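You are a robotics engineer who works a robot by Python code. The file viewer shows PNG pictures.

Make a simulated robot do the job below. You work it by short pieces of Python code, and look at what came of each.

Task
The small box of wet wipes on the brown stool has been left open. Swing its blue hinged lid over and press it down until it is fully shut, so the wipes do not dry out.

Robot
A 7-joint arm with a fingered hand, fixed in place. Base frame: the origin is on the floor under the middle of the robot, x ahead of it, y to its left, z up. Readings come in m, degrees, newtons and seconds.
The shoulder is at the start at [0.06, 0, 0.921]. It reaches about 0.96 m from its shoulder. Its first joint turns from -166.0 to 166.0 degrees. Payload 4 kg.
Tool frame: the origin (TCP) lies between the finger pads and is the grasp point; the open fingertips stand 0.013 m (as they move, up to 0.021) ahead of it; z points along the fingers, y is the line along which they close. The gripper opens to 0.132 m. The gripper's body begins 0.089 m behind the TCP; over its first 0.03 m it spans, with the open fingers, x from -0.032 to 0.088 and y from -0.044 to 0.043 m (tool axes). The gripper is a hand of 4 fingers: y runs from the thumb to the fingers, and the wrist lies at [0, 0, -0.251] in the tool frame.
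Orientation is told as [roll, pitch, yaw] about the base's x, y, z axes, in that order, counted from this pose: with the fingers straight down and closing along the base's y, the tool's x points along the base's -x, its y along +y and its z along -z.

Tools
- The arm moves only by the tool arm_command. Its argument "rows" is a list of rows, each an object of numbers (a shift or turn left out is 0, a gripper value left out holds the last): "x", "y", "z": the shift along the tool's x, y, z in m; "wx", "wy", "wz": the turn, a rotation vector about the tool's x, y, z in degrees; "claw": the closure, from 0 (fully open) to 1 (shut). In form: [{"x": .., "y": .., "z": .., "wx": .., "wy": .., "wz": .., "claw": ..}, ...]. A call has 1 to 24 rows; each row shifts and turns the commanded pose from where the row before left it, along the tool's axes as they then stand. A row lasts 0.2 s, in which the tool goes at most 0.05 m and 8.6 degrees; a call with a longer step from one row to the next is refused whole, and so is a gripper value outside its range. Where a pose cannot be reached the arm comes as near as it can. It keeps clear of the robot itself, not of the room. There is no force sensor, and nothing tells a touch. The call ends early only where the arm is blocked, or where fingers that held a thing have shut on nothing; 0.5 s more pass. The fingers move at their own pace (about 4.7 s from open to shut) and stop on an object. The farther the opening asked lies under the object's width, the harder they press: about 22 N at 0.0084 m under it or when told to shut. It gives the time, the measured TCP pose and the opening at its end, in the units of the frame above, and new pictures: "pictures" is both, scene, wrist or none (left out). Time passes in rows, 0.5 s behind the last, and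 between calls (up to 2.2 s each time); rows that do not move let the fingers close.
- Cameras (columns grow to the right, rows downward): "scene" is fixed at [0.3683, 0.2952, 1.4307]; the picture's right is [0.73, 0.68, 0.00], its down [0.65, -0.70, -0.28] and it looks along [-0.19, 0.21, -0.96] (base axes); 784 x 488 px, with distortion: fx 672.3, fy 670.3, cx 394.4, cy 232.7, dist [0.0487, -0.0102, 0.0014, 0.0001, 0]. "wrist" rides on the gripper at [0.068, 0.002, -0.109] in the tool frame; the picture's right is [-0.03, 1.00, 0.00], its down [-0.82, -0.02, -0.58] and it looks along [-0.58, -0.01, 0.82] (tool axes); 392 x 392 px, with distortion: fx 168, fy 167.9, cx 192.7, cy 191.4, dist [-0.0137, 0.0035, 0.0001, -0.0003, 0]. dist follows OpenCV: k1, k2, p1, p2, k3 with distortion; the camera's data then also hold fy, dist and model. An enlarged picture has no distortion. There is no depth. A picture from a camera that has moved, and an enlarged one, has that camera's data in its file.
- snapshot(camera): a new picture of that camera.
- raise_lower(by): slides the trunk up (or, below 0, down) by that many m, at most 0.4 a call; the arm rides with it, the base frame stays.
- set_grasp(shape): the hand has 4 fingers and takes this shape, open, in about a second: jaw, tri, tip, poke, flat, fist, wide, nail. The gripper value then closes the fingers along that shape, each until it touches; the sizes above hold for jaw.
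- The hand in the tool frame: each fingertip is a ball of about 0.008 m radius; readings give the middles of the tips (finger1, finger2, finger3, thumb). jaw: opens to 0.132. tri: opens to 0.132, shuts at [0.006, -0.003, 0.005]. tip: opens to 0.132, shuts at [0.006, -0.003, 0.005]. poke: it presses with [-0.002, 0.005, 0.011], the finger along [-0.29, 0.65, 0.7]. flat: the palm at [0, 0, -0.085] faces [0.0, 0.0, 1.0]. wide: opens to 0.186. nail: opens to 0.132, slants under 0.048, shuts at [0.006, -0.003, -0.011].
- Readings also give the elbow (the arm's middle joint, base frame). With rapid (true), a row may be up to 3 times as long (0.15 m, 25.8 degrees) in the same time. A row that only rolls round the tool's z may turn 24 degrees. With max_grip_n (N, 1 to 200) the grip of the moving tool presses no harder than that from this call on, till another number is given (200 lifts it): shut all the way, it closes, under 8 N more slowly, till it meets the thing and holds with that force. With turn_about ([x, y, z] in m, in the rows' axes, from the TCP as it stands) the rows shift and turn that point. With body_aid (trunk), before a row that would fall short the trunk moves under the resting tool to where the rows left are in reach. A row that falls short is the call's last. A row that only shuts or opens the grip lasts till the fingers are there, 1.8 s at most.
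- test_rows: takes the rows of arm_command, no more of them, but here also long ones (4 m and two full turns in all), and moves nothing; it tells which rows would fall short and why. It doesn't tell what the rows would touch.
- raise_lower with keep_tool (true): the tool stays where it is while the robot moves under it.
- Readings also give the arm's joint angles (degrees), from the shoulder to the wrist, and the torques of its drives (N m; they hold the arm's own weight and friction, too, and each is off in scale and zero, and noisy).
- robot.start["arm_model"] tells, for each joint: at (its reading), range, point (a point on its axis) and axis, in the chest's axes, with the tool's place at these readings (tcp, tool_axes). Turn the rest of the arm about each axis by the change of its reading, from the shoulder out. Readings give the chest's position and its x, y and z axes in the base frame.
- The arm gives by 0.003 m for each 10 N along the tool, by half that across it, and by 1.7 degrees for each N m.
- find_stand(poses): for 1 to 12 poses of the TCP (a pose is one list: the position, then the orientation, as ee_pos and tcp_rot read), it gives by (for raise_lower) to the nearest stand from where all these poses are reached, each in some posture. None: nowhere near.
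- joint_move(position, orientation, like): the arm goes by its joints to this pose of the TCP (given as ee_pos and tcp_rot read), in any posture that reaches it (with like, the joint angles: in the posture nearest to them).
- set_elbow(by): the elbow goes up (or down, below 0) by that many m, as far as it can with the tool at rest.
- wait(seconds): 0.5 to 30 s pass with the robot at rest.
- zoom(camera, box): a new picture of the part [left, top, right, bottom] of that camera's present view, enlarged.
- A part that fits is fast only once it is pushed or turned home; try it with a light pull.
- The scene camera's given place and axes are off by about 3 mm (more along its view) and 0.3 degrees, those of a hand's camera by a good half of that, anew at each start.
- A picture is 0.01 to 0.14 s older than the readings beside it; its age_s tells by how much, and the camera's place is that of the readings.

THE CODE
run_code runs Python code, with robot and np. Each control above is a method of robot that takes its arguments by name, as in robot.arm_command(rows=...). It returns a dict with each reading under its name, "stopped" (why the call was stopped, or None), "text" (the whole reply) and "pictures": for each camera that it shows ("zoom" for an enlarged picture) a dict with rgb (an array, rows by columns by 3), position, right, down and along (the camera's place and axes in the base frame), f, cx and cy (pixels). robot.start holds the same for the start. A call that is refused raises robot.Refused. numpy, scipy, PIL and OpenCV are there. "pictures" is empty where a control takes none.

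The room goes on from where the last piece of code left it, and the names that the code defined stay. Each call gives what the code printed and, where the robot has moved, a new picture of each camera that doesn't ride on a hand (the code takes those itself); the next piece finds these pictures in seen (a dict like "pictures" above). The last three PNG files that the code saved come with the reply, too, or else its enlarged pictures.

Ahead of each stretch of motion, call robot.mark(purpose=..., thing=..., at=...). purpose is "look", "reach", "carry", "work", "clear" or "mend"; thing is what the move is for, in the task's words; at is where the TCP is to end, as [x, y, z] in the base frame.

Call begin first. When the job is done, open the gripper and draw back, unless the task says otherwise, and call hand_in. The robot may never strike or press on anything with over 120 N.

Request:
begin()

```text
The code runs in /workdir/runs/start0.
time_s: 0.0
ee_pos: [0.0036, 0.3922, 0.8048]
tcp_rot: [0.0, -0.1, 0.0]
opening: 0.1318
shape: jaw
fingertips: [[0.0181, 0.0744, 0.0044], [-0.0178, 0.0738, 0.0056], [-0.0175, -0.0742, 0.0051], [0.0179, -0.0738, 0.004]]
joint angles: [-79.5, 16.8, 21.6, 119.7, -8.7, 44.9, 16.4]
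joint torques: [-0.52, -15.23, 0.59, -7.5, 0.08, -0.02, -0.02]
elbow: [0.0713, 0.1405, 1.2648]
trunk travel left (down, up): [-0.366, 0.224]
chest position: [-0.0001, 0.0002, 0.9207]
chest axes: [[1.0, 0.0, -0.0001], [0.0, 1.0, -0.0001], [0.0001, 0.0001, 1.0]]
at 0 s; pictures: scene
```

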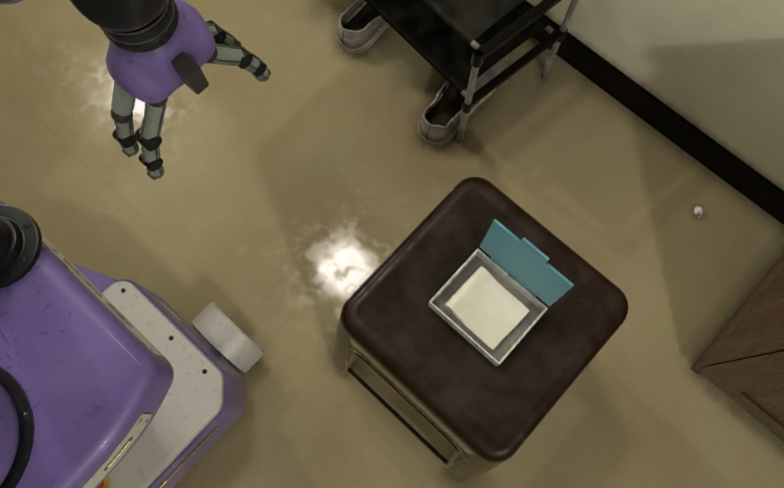

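```python
print({k:v for k,v in robot.start.items() if k not in('pictures',)})
z=robot.zoom(camera='scene',box=[410,200,600,380])
print({k:v for k,v in z['pictures']['zoom'].items() if k!='rgb'}, z['pictures']['zoom']['rgb'].shape)
from PIL import Image
Image.fromarray(z['pictures']['zoom']['rgb']).save('z0.png')
z1=robot.zoom(camera='scene',box=[320,160,650,488])
Image.fromarray(z1['pictures']['zoom']['rgb']).save('z1.png')
w=robot.snapshot(camera='wrist')
Image.fromarray(w['pictures']['wrist']['rgb']).save('w0.png')
print({k:v for k,v in w['pictures']['wrist'].items() if k!='rgb'})
print({k:v for k,v in robot.start['pictures']['scene'].items() if k!='rgb'})
```

```text
{'stopped': None, 'text': 'time_s: 0.0\nee_pos: [0.0036, 0.3922, 0.8048]\ntcp_rot: [0.0, -0.1, 0.0]\nopening: 0.1318\nshape: jaw\nfingertips: [[0.0181, 0.0744, 0.0044], [-0.0178, 0.0738, 0.0056], [-0.0175, -0.0742, 0.0051], [0.0179, -0.0738, 0.004]]\njoint angles: [-79.5, 16.8, 21.6, 119.7, -8.7, 44.9, 16.4]\njoint torques: [-0.52, -15.23, 0.59, -7.5, 0.08, -0.02, -0.02]\nelbow: [0.0713, 0.1405, 1.2648]\ntrunk travel left (down, up): [-0.366, 0.224]\nchest position: [-0.0001, 0.0002, 0.9207]\nchest axes: [[1.0, 0.0, -0.0001], [0.0, 1.0, -0.0001], [0.0001, 0.0001, 1.0]]', 'time_s': 0.0, 'ee_pos': [0.0036, 0.3922, 0.8048], 'tcp_rot': [0.0, -0.1, 0.0], 'opening': 0.1318, 'shape': 'jaw', 'fingertips': [[0.0181, 0.0744, 0.0044], [-0.0178, 0.0738, 0.0056], [-0.0175, -0.0742, 0.0051], [0.0179, -0.0738, 0.004]], 'joint angles': [-79.5, 16.8, 21.6, 119.7, -8.7, 44.9, 16.4], 'joint torques': [-0.52, -15.23, 0.59, -7.5, 0.08, -0.02, -0.02], 'elbow': [0.0713, 0.1405, 1.2648], 'trunk travel left (down, up)': [-0.366, 0.224], 'chest position': [-0.0001, 0.0002, 0.9207], 'chest axes': [[1.0, 0.0, -0.0001], [0.0, 1.0,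 -0.0001], [0.0001, 0.0001, 1.0]], 'arm_model': {'at': [-79.46, 16.83, 21.58, 119.73, -8.67, 44.88, 16.36], 'range': [[-164.0, 164.0], [-84.0, 118.0], [-147.0, 147.0], [2.0, 147.0], [-164.0, 164.0], [-115.0, 115.0], [-172.0, 172.0]], 'point': [[0.0599, -0.0001, -0.1654], [0.0599, -0.0001, 0.0002], [0.0658, 0.0314, 0.1063], [0.072, 0.1404, 0.3439], [0.049, 0.2388, 0.2952], [0.0044, 0.391, 0.136], [0.0044, 0.391, 0.066]], 'axis': [[0.0001, 0.0001, -1.0], [-0.9831, 0.183, 0.0], [0.0529, 0.2845, 0.9572], [-0.9786, -0.176, 0.1064], [-0.1988, 0.6772, -0.7084], [-0.9595, -0.2817, 0.0], [0.0, 0.0002, -1.0]], 'slides': [False, False, False, False, False, False, False], 'tcp': [0.0044, 0.391, -0.1153], 'tool_axes': [[-1.0, 0.0, 0.0], [0.0, 1.0, 0.0002], [0.0, 0.0002, -1.0]]}}
{'position': array([0.3683, 0.2952, 1.4307]), 'right': array([0.7342, 0.6789, 0.    ]), 'down': array([ 0.6508, -0.7038, -0.2849]), 'along': array([-0.1934,  0.2092, -0.9586]), 'f': 1823.5, 'cx': 93.2, 'cy': 88.9, 'age_s': 0.085} (488, 784, 3)
{'position': array([-0.0631,  0.3921,  0.9135]), 'right': array([2.470e-02, 9.997e-01, 4.000e-04]), 'down': array([ 0.8161, -0.0204,  0.5776]), 'along': array([ 0.5774, -0.0139, -0.8163]), 'f': 168.0, 'cx': 192.7, 'cy': 191.4, 'fy': 167.9, 'dist': array([-0.0137,  0.0035,  0.0001, -0.0003,  0.    ]), 'model': 'radial', 'age_s': 0.015}
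{'position': array([0.3683, 0.2952, 1.4307]), 'right': array([0.7342, 0.6789, 0.    ]), 'down': array([ 0.6508, -0.7038, -0.2849]), 'along': array([-0.1934,  0.2092, -0.9586]), 'f': 672.3, 'cx': 394.4, 'cy': 232.7, 'fy': 670.3, 'dist': array([ 0.0487, -0.0102,  0.0014,  0.0001,  0.    ]), 'model': 'radial', 'age_s': 0.085}
at 0 s; pictures: z0.png, z1.png, w0.png
```

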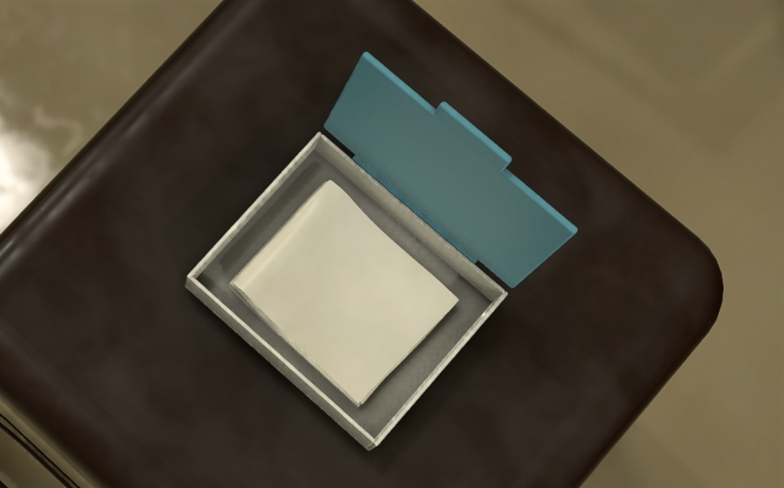

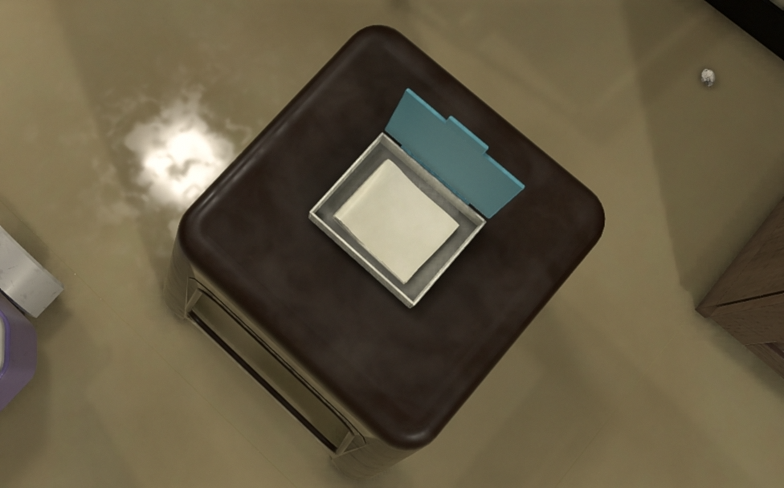

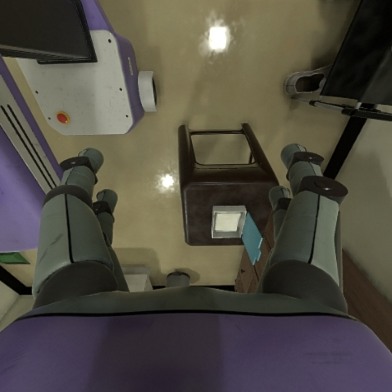

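```python
zw=robot.zoom(camera='wrist',box=[202,198,270,266])['pictures']['zoom']
print({k:v for k,v in zw.items() if k!='rgb'}, zw['rgb'].shape)
Image.fromarray(zw['rgb']).resize((1176,1176),Image.BICUBIC).save('zw.png')
zs=robot.zoom(camera='scene',box=[420,210,580,370])['pictures']['zoom']
print({k:v for k,v in zs.items() if k!='rgb'}, zs['rgb'].shape)
Image.fromarray(zs['rgb']).resize((1568,976),Image.BICUBIC).save('zs.png')
```

```text
{'position': array([-0.0631,  0.3921,  0.9135]), 'right': array([2.470e-02, 9.997e-01, 4.000e-04]), 'down': array([ 0.8161, -0.0204,  0.5776]), 'along': array([ 0.5774, -0.0139, -0.8163]), 'f': 962.0, 'cx': -53.3, 'cy': -37.7, 'age_s': 0.015} (392, 392, 3)
{'position': array([0.3683, 0.2952, 1.4307]), 'right': array([0.7342, 0.6789, 0.    ]), 'down': array([ 0.6508, -0.7038, -0.2849]), 'along': array([-0.1934,  0.2092, -0.9586]), 'f': 2051.4, 'cx': 70.8, 'cy': 69.4, 'age_s': 0.085} (488, 784, 3)
at 0 s; pictures: zw.png, zs.png
```

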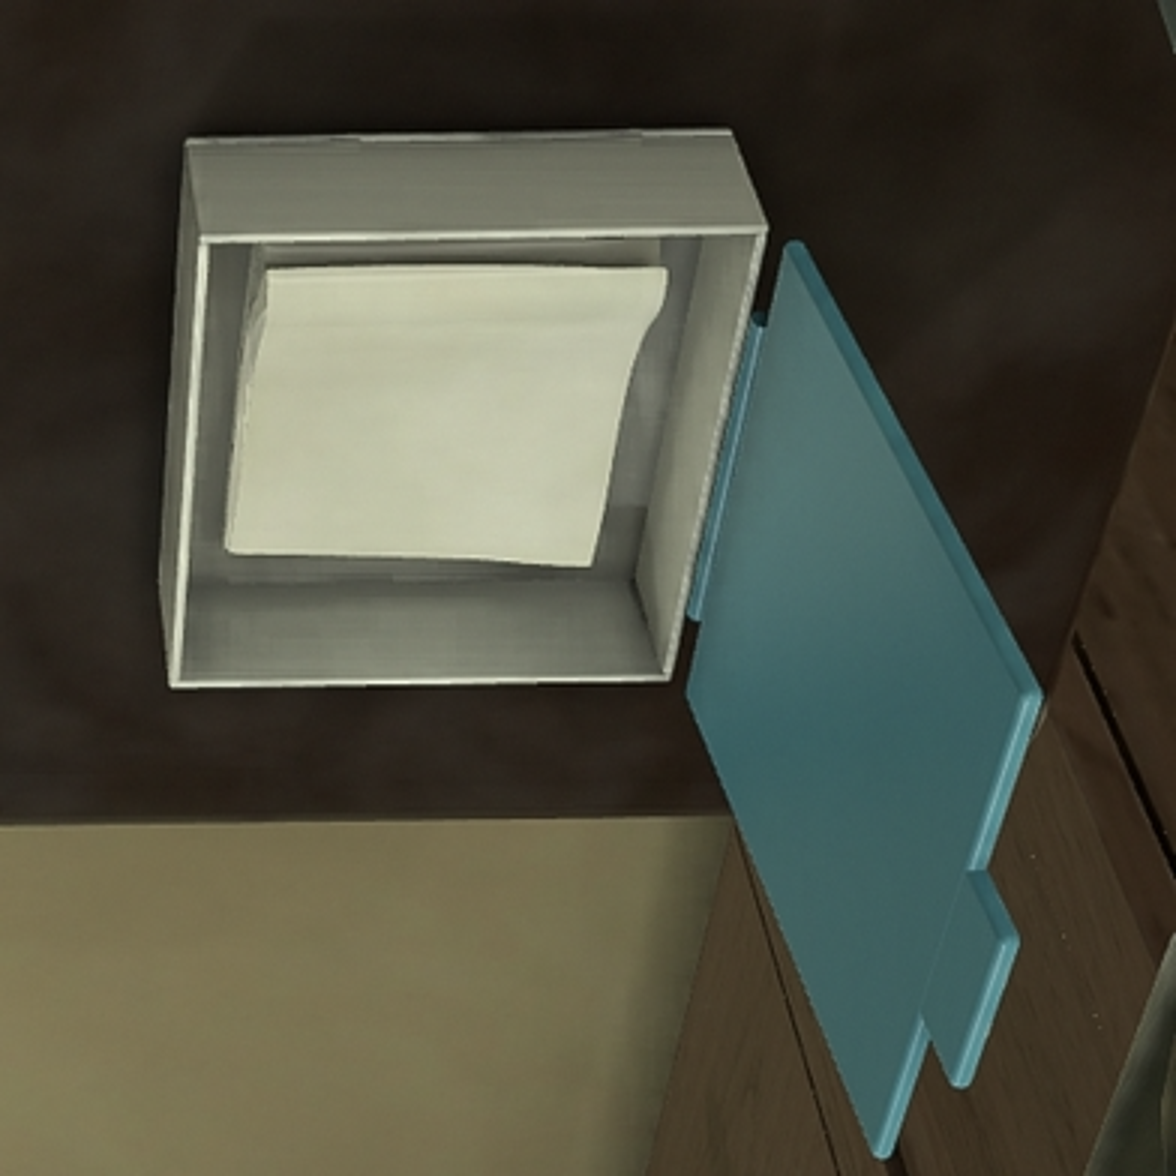

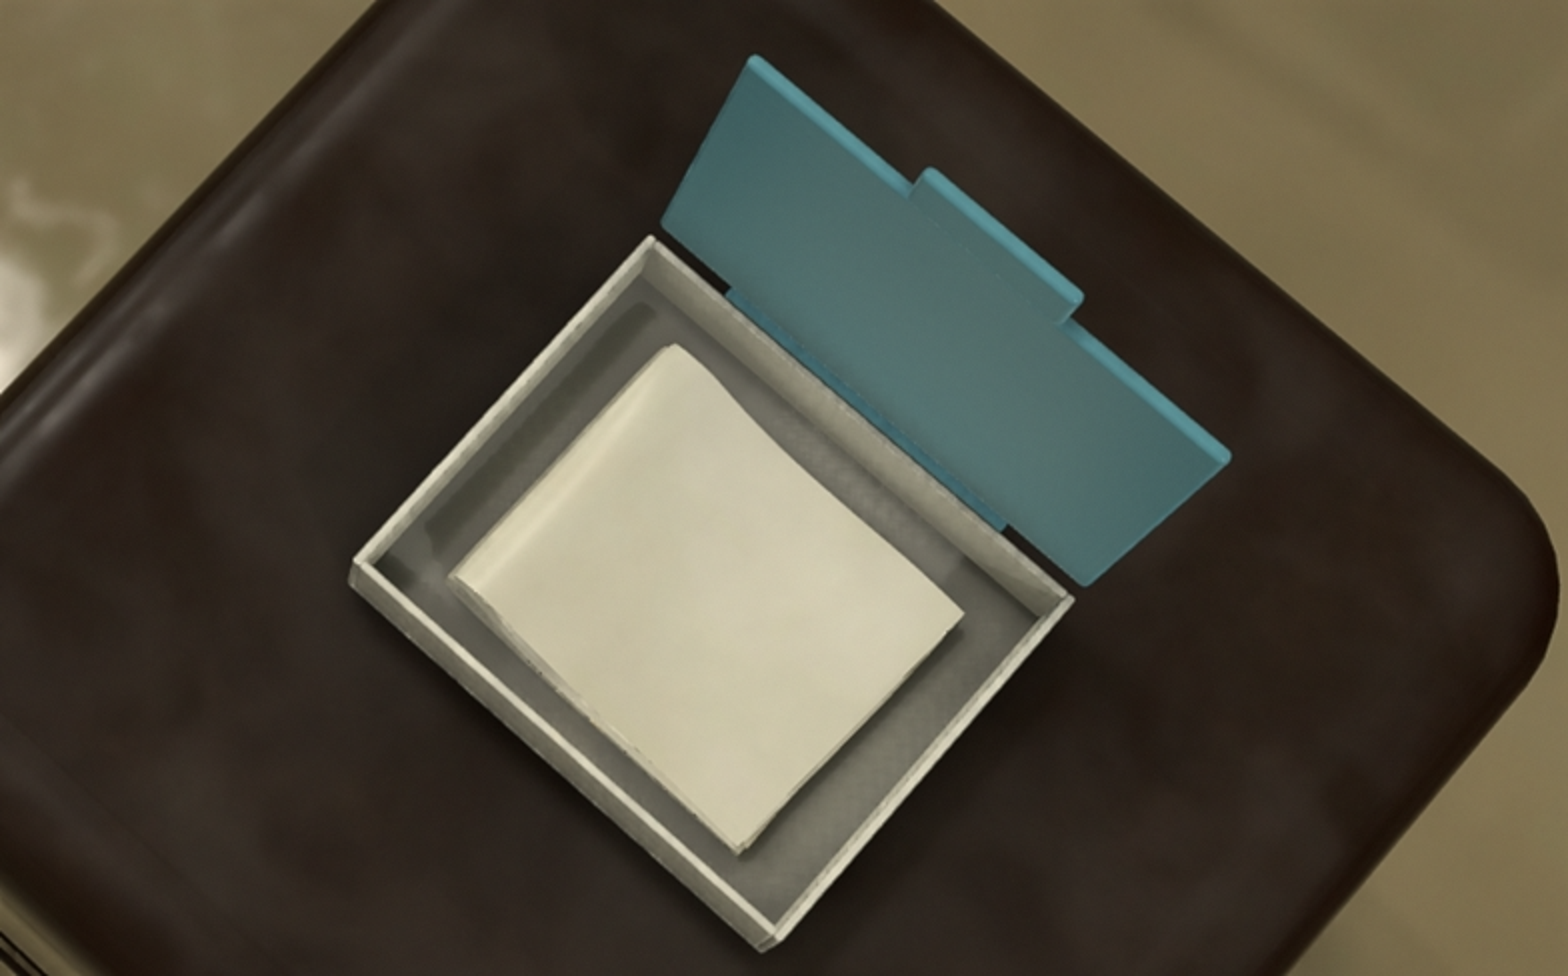

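```python
def ray(c,u,v,s=1):
    u=(u+0.5)/s-0.5; v=(v+0.5)/s-0.5
    d=c['along']+c['right']*(u-c['cx'])/c['f']+c['down']*(v-c['cy'])/c.get('fy',c['f'])
    return np.array(c['position']),d/np.linalg.norm(d)
def tri(*rs):
    A=np.zeros((3,3));b=np.zeros(3)
    for p,d in rs:
        M=np.eye(3)-np.outer(d,d);A+=M;b+=M@p
    X=np.linalg.solve(A,b)
    return X,[np.linalg.norm(np.cross(X-p,d)) for p,d in rs]
pts={'r00':((201,236),(354,561)),'r01':((767,227),(652,235)),'r10':((169,687),(778,940)),'r11':((671,680),(1075,598)),
'lt0':((1035,697),(753,57)),'lt1':((882,1157),(1230,458)),'tab0':((1012,940),(929,169)),'tab1':((961,1086),(1082,297)),
'lb0':((787,243),(662,223)),'lb1':((688,692),(1085,586)),'b00':((186,140),(349,582)),'b10':((159,585),(762,951)),
'h0':((757,316),(731,290)),'h1':((694,620),(1005,527))}
P={}
for k,(a,b) in pts.items():
    X,e=tri(ray(zw,*a,3),ray(zs,*b,2));P[k]=X;print(k,X.round(4),np.round(e,4))
for a,b in [('r00','r01'),('r10','r11'),('r00','r10'),('r01','r11'),('lb0','lt0'),('lb1','lt1'),('lt0','lt1'),('tab0','tab1')]:
    d=P[b]-P[a];print(a,b,d.round(4),np.linalg.norm(d).round(4))
```

```text
r00 [0.2874 0.4501 0.5285] [0.0021 0.0021]
r01 [0.2874 0.5514 0.5289] [0.0027 0.0027]
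r10 [0.4104 0.45   0.5286] [0.0027 0.0027]
r11 [0.4107 0.5518 0.5286] [0.0027 0.0027]
lt0 [0.2876 0.564  0.633 ] [0.0027 0.0027]
lt1 [0.4109 0.5644 0.6323] [0.003 0.003]
tab0 [0.3297 0.5655 0.6453] [0.0029 0.0029]
tab1 [0.3686 0.5656 0.6454] [0.003 0.003]
lb0 [0.2876 0.5539 0.5329] [0.0027 0.0027]
lb1 [0.4105 0.5545 0.5319] [0.0027 0.0027]
b00 [0.2874 0.4501 0.5021] [0.0023 0.0023]
b10 [0.4106 0.4504 0.5016] [0.0027 0.0027]
h0 [0.309  0.5533 0.5291] [0.003 0.003]
h1 [0.3891 0.5527 0.5315] [0.0028 0.0028]
r00 r01 [0.     0.1013 0.0004] 0.1013
r10 r11 [3.000e-04 1.019e-01 1.000e-04] 0.1019
r00 r10 [ 1.23e-01 -1.00e-04  0.00e+00] 0.123
r01 r11 [ 0.1233  0.0004 -0.0003] 0.1233
lb0 lt0 [-1.000e-04  1.010e-02  1.001e-01] 0.1006
lb1 lt1 [0.0004 0.0099 0.1004] 0.1009
lt0 lt1 [ 0.1233  0.0004 -0.0008] 0.1233
tab0 tab1 [0.0389 0.     0.0001] 0.0389
at 0 s; pictures: none, as the robot has not moved
```

```python
from scipy.spatial.transform import Rotation as Rot
R0=np.diag([-1.,1,-1])
cmd=np.array([0.004,0.3916,0.805])
def mkrows(path,start,claw=None):
    rows=[];p=np.array(start,float)
    for q in path:
        d=R0.T@(np.array(q)-p);p=np.array(q,float)
        r={'x':float(d[0]),'y':float(d[1]),'z':float(d[2])}
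        if claw is not None:r['claw']=claw
        rows.append(r)
    return rows
def go(path,claw=None,pictures='both',**kw):
    global cmd
    r=robot.arm_command(rows=mkrows(path,cmd,claw),pictures=pictures,**kw)
    cmd=np.array(path[-1],float)
    print(r['text']);print('cmd',cmd.round(4),'stopped',r['stopped'])
    return r
goal=np.array([0.349,0.608,0.672]);ctrl=np.array([0.32,0.595,0.78])
N=22
ts=np.arange(1,N+1)/N; ss=0.5-0.5*np.cos(np.pi*ts)
path=[(1-s)**2*cmd+2*s*(1-s)*ctrl+s*s*goal for s in ss]
print(robot.test_rows(rows=mkrows(path+[[0.349,0.605,0.62],[0.349,0.472,0.535]],cmd,1))['text'])
print(max(np.linalg.norm(np.diff(path,axis=0),axis=1)))
```

```text
every row is in reach
fingertips at the last pose, as now bent (base frame): [[0.331, 0.546, 0.53], [0.367, 0.546, 0.53], [0.367, 0.398, 0.53], [0.331, 0.398, 0.53]]
0.036279046349176426
at 0 s; pictures: scene
```

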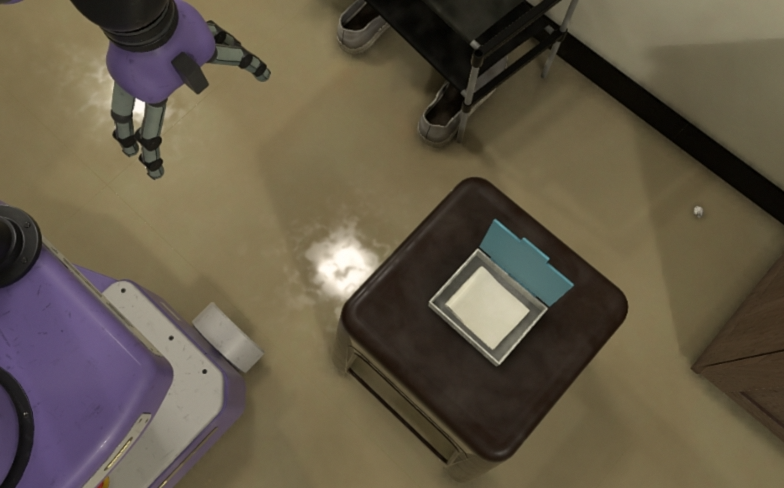

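```python
robot.mark(purpose='reach',thing='blue hinged lid of the wet wipes box',at=goal.tolist())
r=go(path,claw=1)
w1=r['pictures']['wrist'];Image.fromarray(w1['rgb']).resize((1176,1176),Image.BICUBIC).save('w1.png')
print({k:v for k,v in w1.items() if k!='rgb'})
```

```text
time_s: 4.9
ee_pos: [0.3494, 0.608, 0.672]
tcp_rot: [0.0, -0.1, 0.0]
opening: 0.0
shape: jaw
fingertips: [[0.019, 0.0059, 0.0038], [-0.018, 0.0066, 0.0064], [-0.0181, -0.0066, 0.006], [0.0183, -0.008, 0.005]]
joint angles: [-59.2, 68.6, 14.5, 46.3, -14.8, 66.5, -19.4]
joint torques: [-0.24, -31.83, 1.01, -8.36, 0.08, -0.08, -0.01]
elbow: [0.2356, 0.3148, 1.0203]
joints allow a turn about the tool's z of: [210.0, -160.0]
trunk travel left (down, up): [-0.366, 0.224]
chest position: [-0.0001, 0.0003, 0.9207]
chest axes: [[1.0, 0.0, -0.0002], [0.0, 1.0, -0.0002], [0.0002, 0.0002, 1.0]]
cmd [0.349 0.608 0.672] stopped None
{'position': array([0.2821, 0.6098, 0.7808]), 'right': array([ 2.610e-02,  9.997e-01, -5.000e-04]), 'down': array([ 0.8163, -0.021 ,  0.5772]), 'along': array([ 0.577 , -0.0154, -0.8166]), 'f': 168.0, 'cx': 192.7, 'cy': 191.4, 'fy': 167.9, 'dist': array([-0.0137,  0.0035,  0.0001, -0.0003,  0.    ]), 'model': 'radial', 'age_s': 0.032}
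at 5 s; pictures: scene, w1.png
```

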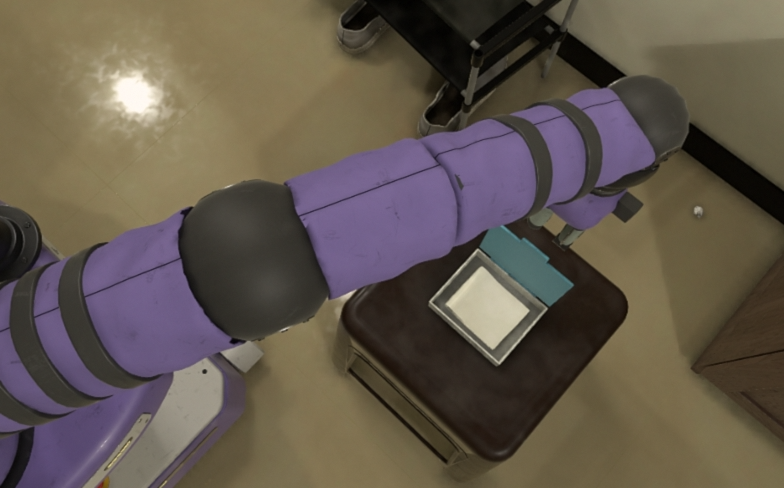

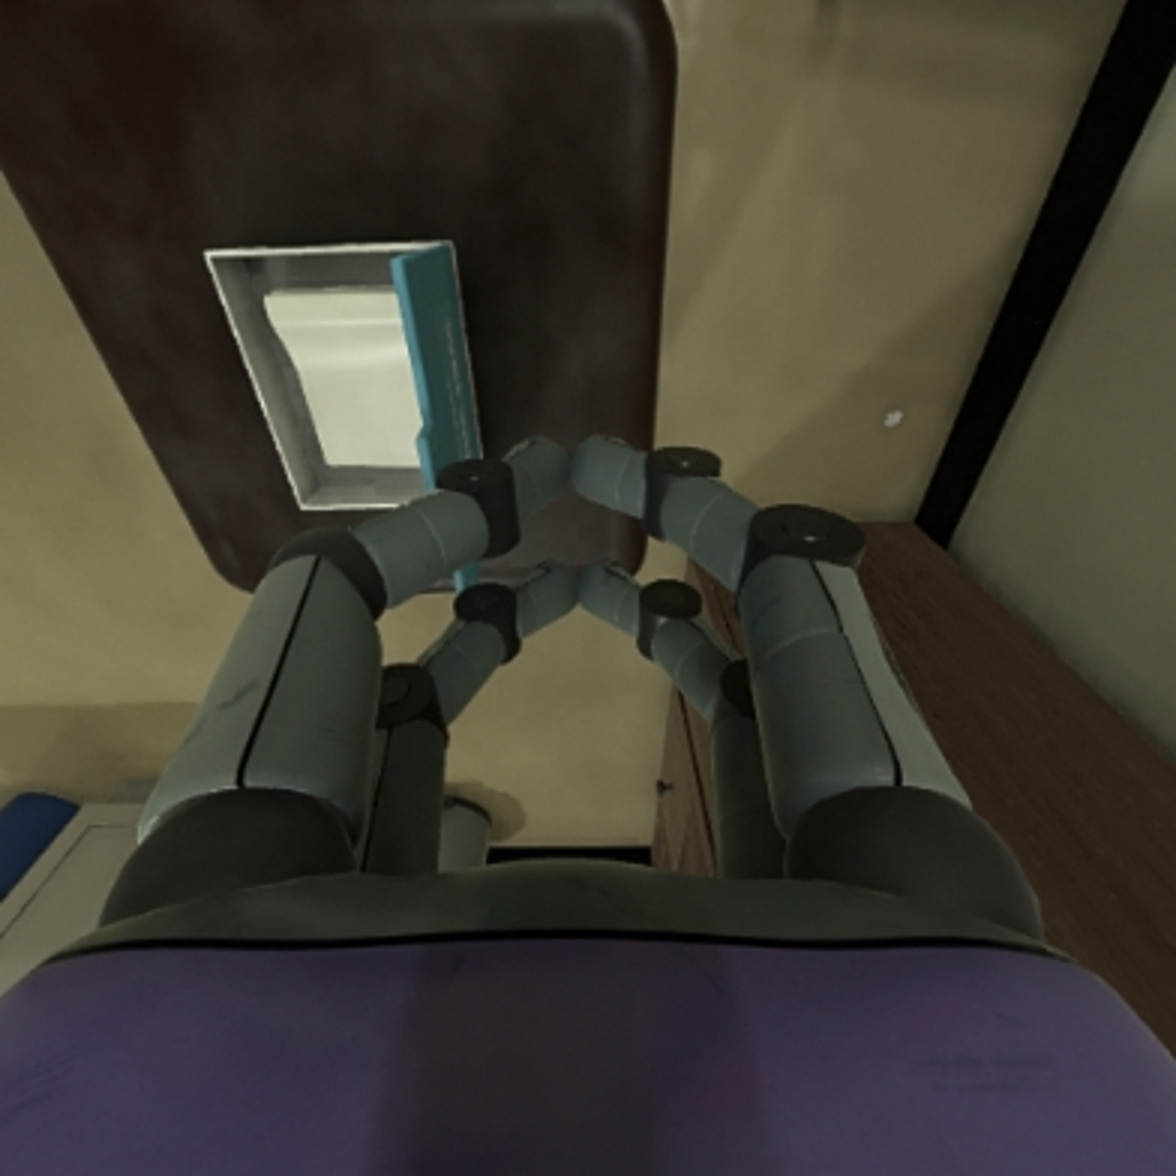

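```python
zw1=robot.zoom(camera='wrist',box=[55,65,215,225])['pictures']['zoom']
Image.fromarray(zw1['rgb']).resize((1176,1176),Image.BICUBIC).save('zw1.png')
def proj(c,X,s=1):
    d=np.array(X)-c['position'];z=d@c['along']
    u=c['cx']+c['f']*(d@c['right'])/z;v=c['cy']+c.get('fy',c['f'])*(d@c['down'])/z
    return np.array([(u+.5)*s-.5,(v+.5)*s-.5])
for k in P: print(k,proj(zw1,P[k],3).round())
def onplane(r,ax,val):
    p,d=r;return p+d*(val-p[ax])/d[ax]
for n,uv,x in [('dist cap R',(685,463),0.322),('mid cap R',(810,535),0.321),('dist cap L',(474,477),0.322),('mid L',(325,570),0.326),('mid L2',(398,688),0.357),('dist L2',(484,601),0.358)]:
    print(n,(onplane(ray(w1,*uv,3),0,x)-cmd).round(4))
```

```text
r00 [ 93. 134.]
r01 [674. 116.]
r10 [337. 768.]
r11 [776. 759.]
lt0 [566. 147.]
lt1 [ 752. 1057.]
tab0 [635. 593.]
tab1 [695. 880.]
lb0 [684. 118.]
lb1 [785. 765.]
b00 [178. 128.]
b10 [388. 718.]
h0 [707. 259.]
h1 [764. 677.]
dist cap R [-0.027   0.0217  0.0147]
mid cap R [-0.028   0.0348  0.0447]
dist cap L [-0.027  -0.0195  0.0189]
mid L [-0.023  -0.0392  0.0438]
mid L2 [ 0.008  -0.0361  0.0402]
dist L2 [ 0.009  -0.0236  0.0115]
at 5 s; pictures: zw1.png
```

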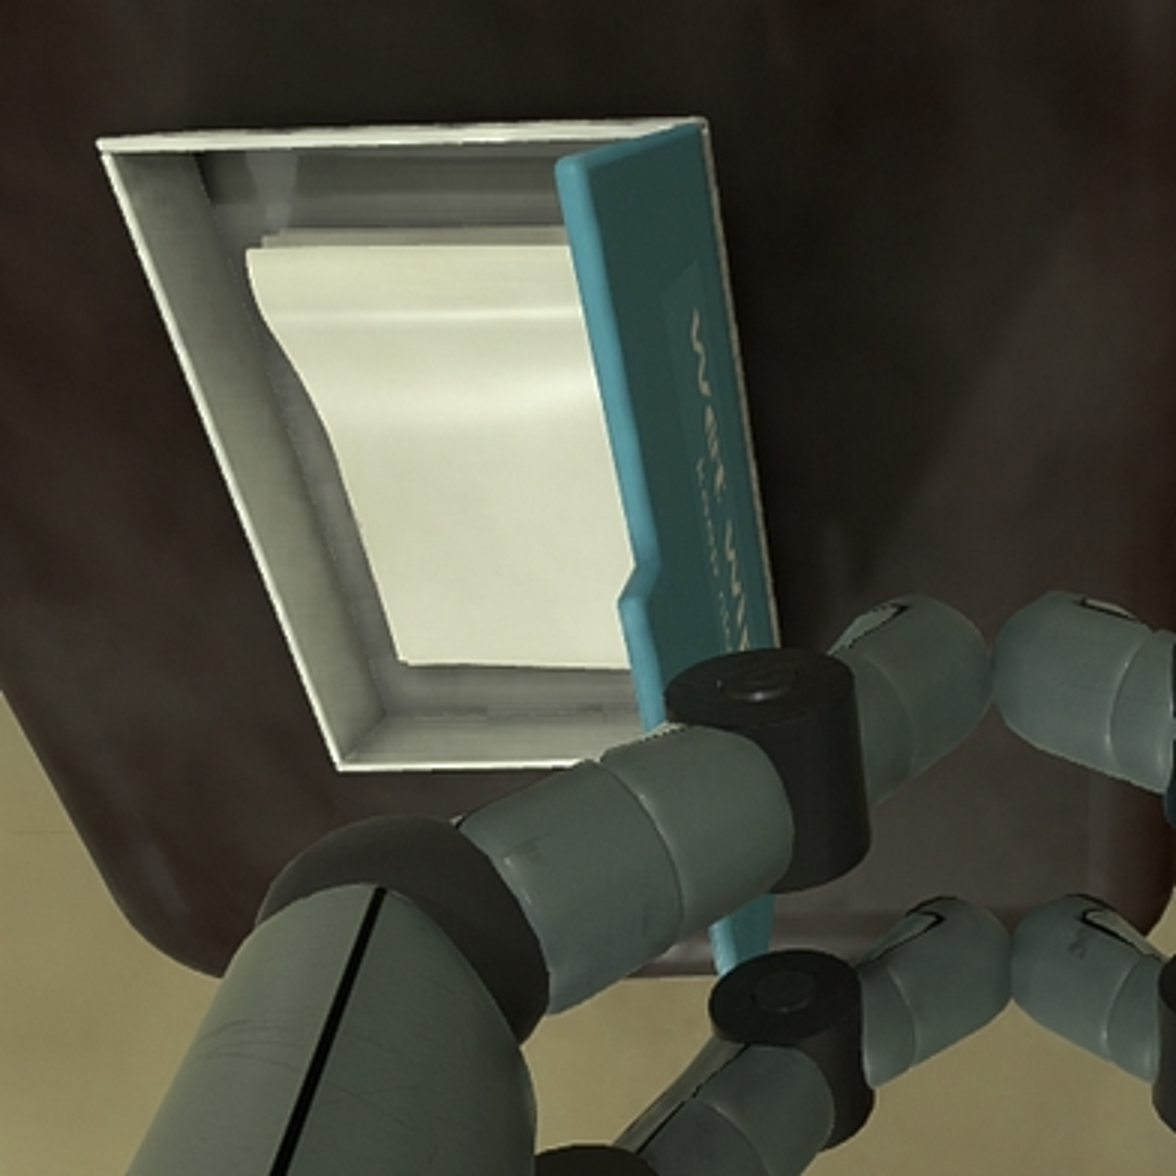

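```python
for k,uv in {'r00':(98,146),'r10':(338,770),'lt0':(570,160),'tab0':(631,600)}.items():
    a,b=pts[k]
    print(k,[np.round(x,4) for x in tri(ray(zw,*a,3),ray(zs,*b,2),ray(zw1,*uv,3))],[np.round(x,4) for x in tri(ray(zw,*a,3),ray(zw1,*uv,3))],[np.round(x,4) for x in tri(ray(zs,*b,2),ray(zw1,*uv,3))])
H=np.array([0.5525,0.5305]);L=0.115;T=0.004
def axes(th):
    t=np.radians(th);return np.array([-np.cos(t),np.sin(t)]),np.array([np.sin(t),np.cos(t)])
J=np.array([[-0.007,-0.0055,0.008],[-0.022,0.015,0.009],[-0.037,0.043,0.010],[-0.037,0.085,0.012]])
B=np.vstack([np.linspace(J[i],J[i+1],30) for i in range(3)])
def gap(tcp,th):
    u,n=axes(th);q=B[:,:2]+tcp-H
    a=q@u;b=q@n-T
    return (np.hypot(np.maximum(a-L,0),b)*np.where((b<0)&(a<L),-1,1)-B[:,2]).min()
def place(th,rho):
    u,n=axes(th)
    for o in np.arange(0.08,0,-0.0002):
        t=H+rho*u+o*n-J[0,:2]
        if gap(t,th)<=0:return t
for th in [96,90,80,70,60,50,40,30,20,10,5,0]:
    rho=np.interp(th,[0,55,96],[0.088,0.088,0.097]);t=place(th,rho);u,n=axes(th)
    print(th,t.round(4),'edge rel',(H+L*u+T*n-t).round(4))
```

```text
r00 [array([0.2881, 0.4501, 0.5281]), array([0.0021, 0.0023, 0.001 ])] [array([0.2892, 0.4484, 0.5259]), array([0.0001, 0.0001])] [array([0.2883, 0.4518, 0.5313]), array([0.0007, 0.0007])]
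r10 [array([0.4106, 0.45  , 0.5285]), array([0.0027, 0.0027, 0.0003])] [array([0.4127, 0.4478, 0.5257]), array([0.0004, 0.0004])] [array([0.4099, 0.452 , 0.5313]), array([0.0005, 0.0005])]
lt0 [array([0.2881, 0.5641, 0.6328]), array([0.0026, 0.0028, 0.0006])] [array([0.2892, 0.5628, 0.6307]), array([0.0007, 0.0007])] [array([0.2879, 0.5654, 0.6374]), array([0.0005, 0.0005])]
tab0 [array([0.3299, 0.5653, 0.6456]), array([0.0028, 0.003 , 0.0006])] [array([0.3316, 0.5639, 0.6431]), array([0.0004, 0.0004])] [array([0.3291, 0.5667, 0.6501]), array([0.0003, 0.0003])]
96 [0.6009 0.6292] edge rel [-0.0324  0.0153]
90 [0.5881 0.6317] edge rel [-0.0316  0.0138]
80 [0.5671 0.6323] edge rel [-0.0306  0.0122]
70 [0.5471 0.6286] edge rel [-0.0301  0.0113]
60 [0.5285 0.621 ] edge rel [-0.03    0.0111]
50 [0.5121 0.6111] edge rel [-0.0305  0.01  ]
40 [0.4998 0.6018] edge rel [-0.0328  0.0057]
30 [0.4893 0.5904] edge rel [-0.0344  0.0011]
20 [0.4809 0.5774] edge rel [-0.0351 -0.0038]
10 [0.4749 0.5631] edge rel [-0.035  -0.0087]
5 [0.4729 0.5556] edge rel [-0.0346 -0.0111]
0 [0.4715 0.548 ] edge rel [-0.034  -0.0135]
at 5 s; pictures: none, as the robot has not moved
```

```python
X=0.3495
path=[[X,0.608,0.664],[X,0.6075,0.650],[X,0.606,0.637],[X,0.602,0.629]]
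for th in [93,89,84,78,72,66,60,54,48,42,36,30,24,18,13,9,5.5,3,1.5]:
    rho=np.interp(th,[0,55,96],[0.088,0.088,0.096]);t=place(th,rho);path.append([X,t[0],t[1]])
robot.mark(purpose='work',thing='blue hinged lid of the wet wipes box',at=[float(v) for v in path[-1]])
r=go(path,claw=1)
w2=r['pictures']['wrist'];Image.fromarray(w2['rgb']).resize((1176,1176),Image.BICUBIC).save('w2.png')
zs2=robot.zoom(camera='scene',box=[420,210,580,370])['pictures']['zoom']
Image.fromarray(zs2['rgb']).resize((1568,976),Image.BICUBIC).save('zs2.png')
```

```text
time_s: 9.8
ee_pos: [0.3497, 0.4712, 0.5499]
tcp_rot: [0.0, -0.1, 0.0]
opening: 0.0006
shape: jaw
fingertips: [[0.0178, 0.0042, 0.0048], [-0.0178, 0.006, 0.0042], [-0.0174, -0.007, 0.004], [0.0183, -0.008, 0.005]]
joint angles: [-51.1, 62.7, 11.2, 85.6, -18.1, 33.5, -18.5]
joint torques: [-0.21, -27.69, 1.09, -5.66, 0.03, -0.08, -0.02]
elbow: [0.2677, 0.2726, 1.0583]
joints allow a turn about the tool's z of: [240.0, -180.0]
trunk travel left (down, up): [-0.366, 0.224]
chest position: [-0.0, 0.0003, 0.9207]
chest axes: [[1.0, 0.0, -0.0002], [0.0, 1.0, -0.0002], [0.0002, 0.0002, 1.0]]
cmd [0.3495 0.4718 0.5503] stopped None
at 10 s; pictures: scene, w2.png, zs2.png
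```

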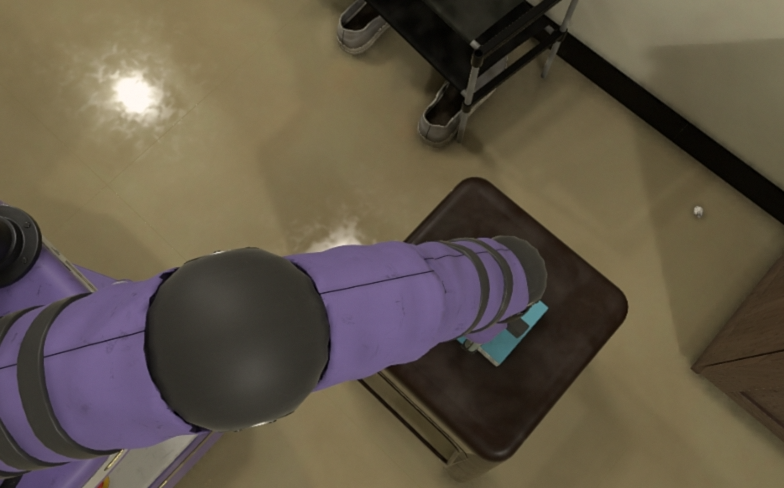

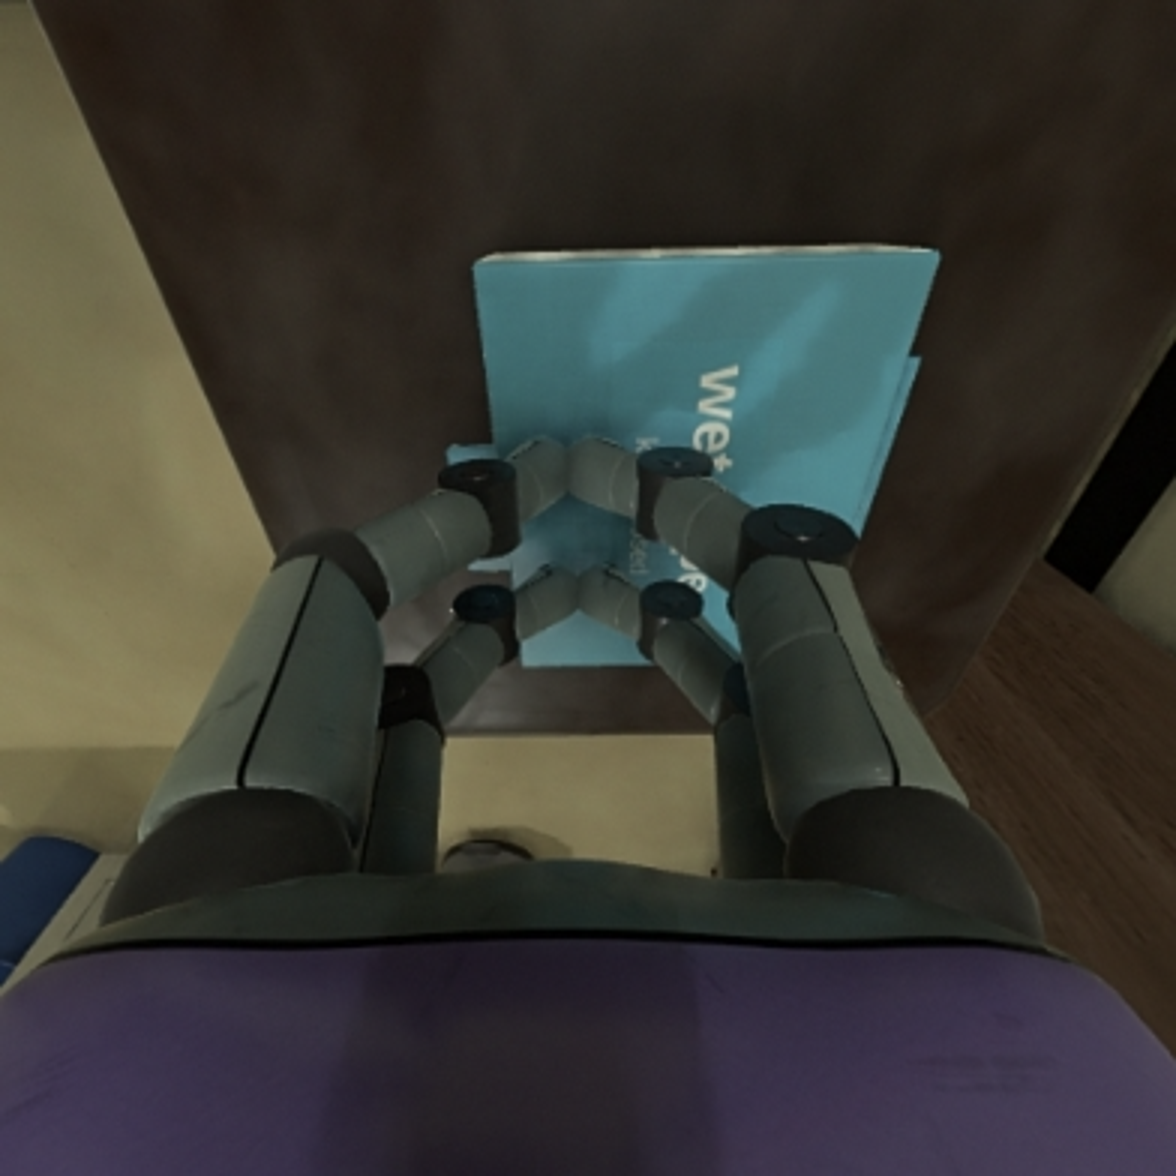

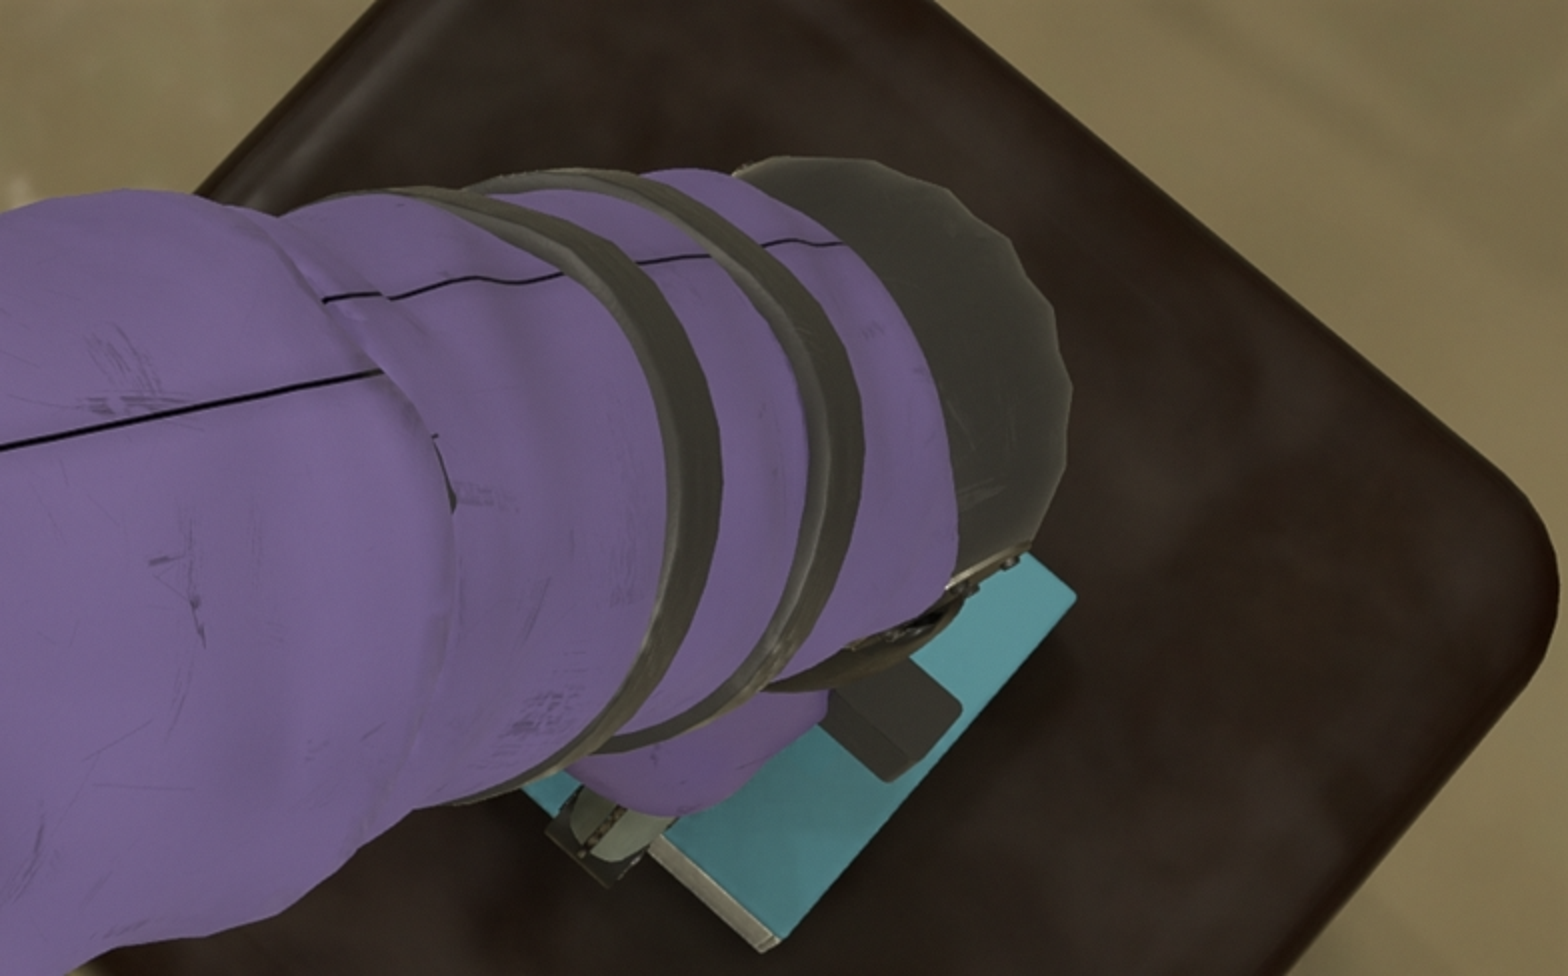

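```python
def lidshots(tag):
    out={}
    ims=[]
    for n,b in {'fl':[145,70,185,110],'hl':[285,65,325,105]}.items():
        c=robot.zoom(camera='wrist',box=b)['pictures']['zoom'];out[n]=c
        ims.append(np.array(Image.fromarray(c['rgb']).resize((784,784),Image.BICUBIC)))
    Image.fromarray(np.hstack(ims)).save(f'corners_{tag}.png')
    c=robot.zoom(camera='wrist',box=[135,60,325,250])['pictures']['zoom'];out['all']=c
    Image.fromarray(c['rgb']).resize((1176,1176),Image.BICUBIC).save(f'all_{tag}.png')
    c=robot.zoom(camera='scene',box=[470,340,520,372])['pictures']['zoom'];out['s']=c
    Image.fromarray(c['rgb']).save(f's_{tag}.png')
    return out
A=lidshots('a')
```

```text
at 10 s; pictures: corners_a.png, all_a.png, s_a.png
```

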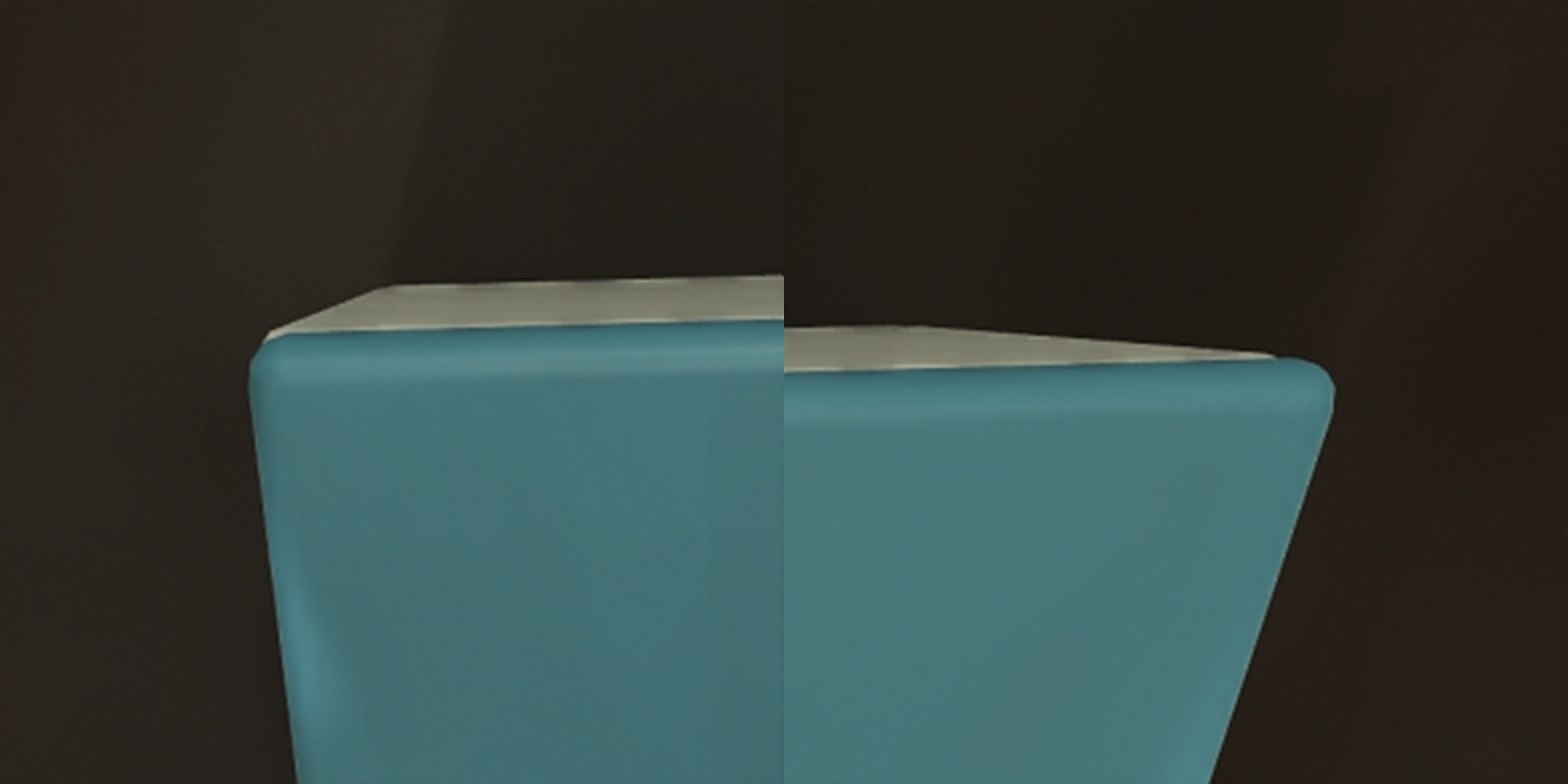

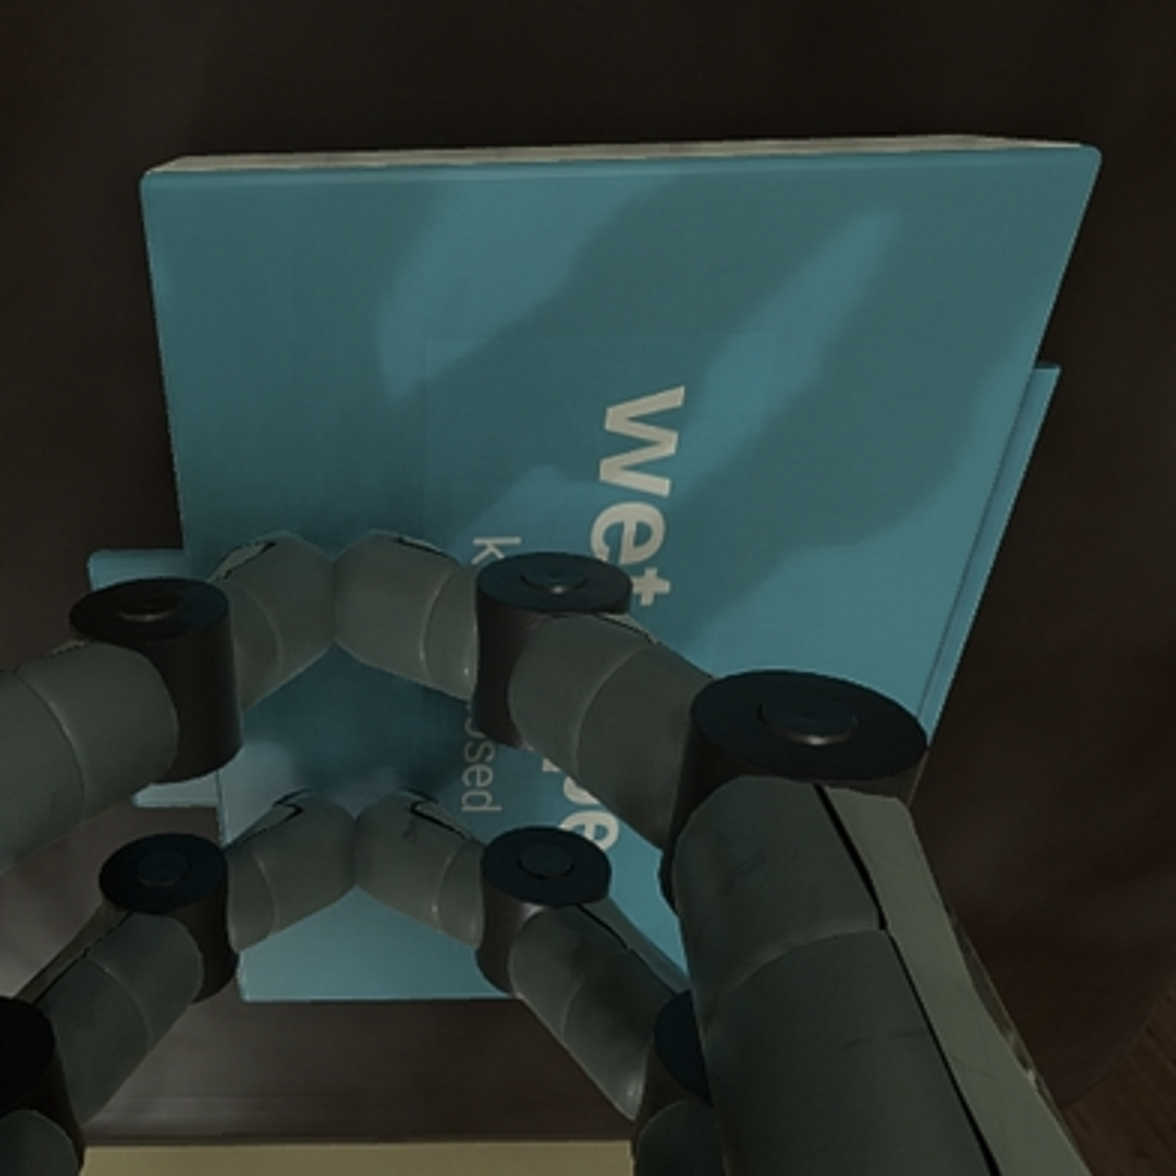

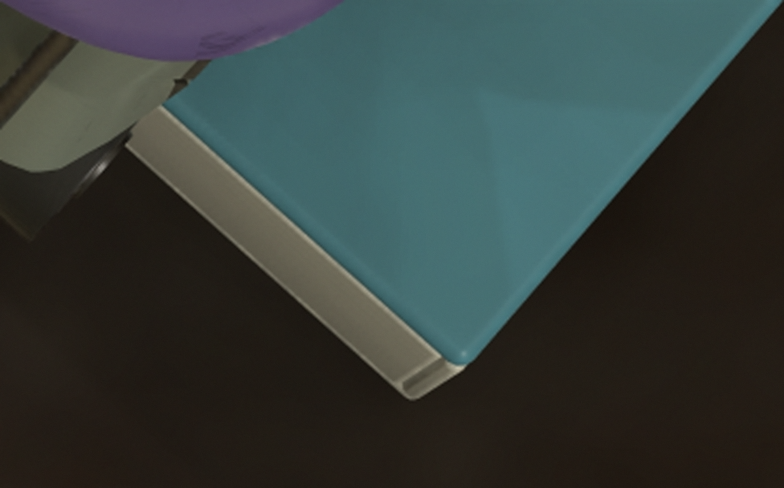

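```python
Y=cmd[1]
path=[[X,Y,z] for z in (0.548,0.546,0.544,0.5425,0.5415)]
robot.mark(purpose='work',thing='blue hinged lid of the wet wipes box (press shut)',at=[float(v) for v in path[-1]])
r=go(path,claw=1,pictures='none')
Bq=lidshots('b')
```

```text
time_s: 11.3
ee_pos: [0.3504, 0.4712, 0.5443]
tcp_rot: [0.0, 0.0, 0.0]
opening: 0.0015
shape: jaw
fingertips: [[0.0178, 0.0023, 0.0038], [-0.0177, 0.0055, 0.0028], [-0.0187, -0.0049, 0.0027], [0.0183, -0.0061, 0.0038]]
joint angles: [-51.1, 63.6, 11.2, 84.8, -18.2, 33.4, -18.6]
joint torques: [0.22, -24.28, 0.74, -5.49, -0.03, -0.27, -0.01]
elbow: [0.2736, 0.2745, 1.0534]
joints allow a turn about the tool's z of: [240.0, -180.0]
trunk travel left (down, up): [-0.366, 0.224]
chest position: [-0.0003, 0.0, 0.9207]
chest axes: [[1.0, 0.0, 0.0001], [0.0, 1.0, 0.0002], [-0.0001, -0.0002, 1.0]]
cmd [0.3495 0.4718 0.5415] stopped None
at 11 s; pictures: scene, corners_b.png, all_b.png, s_b.png
```

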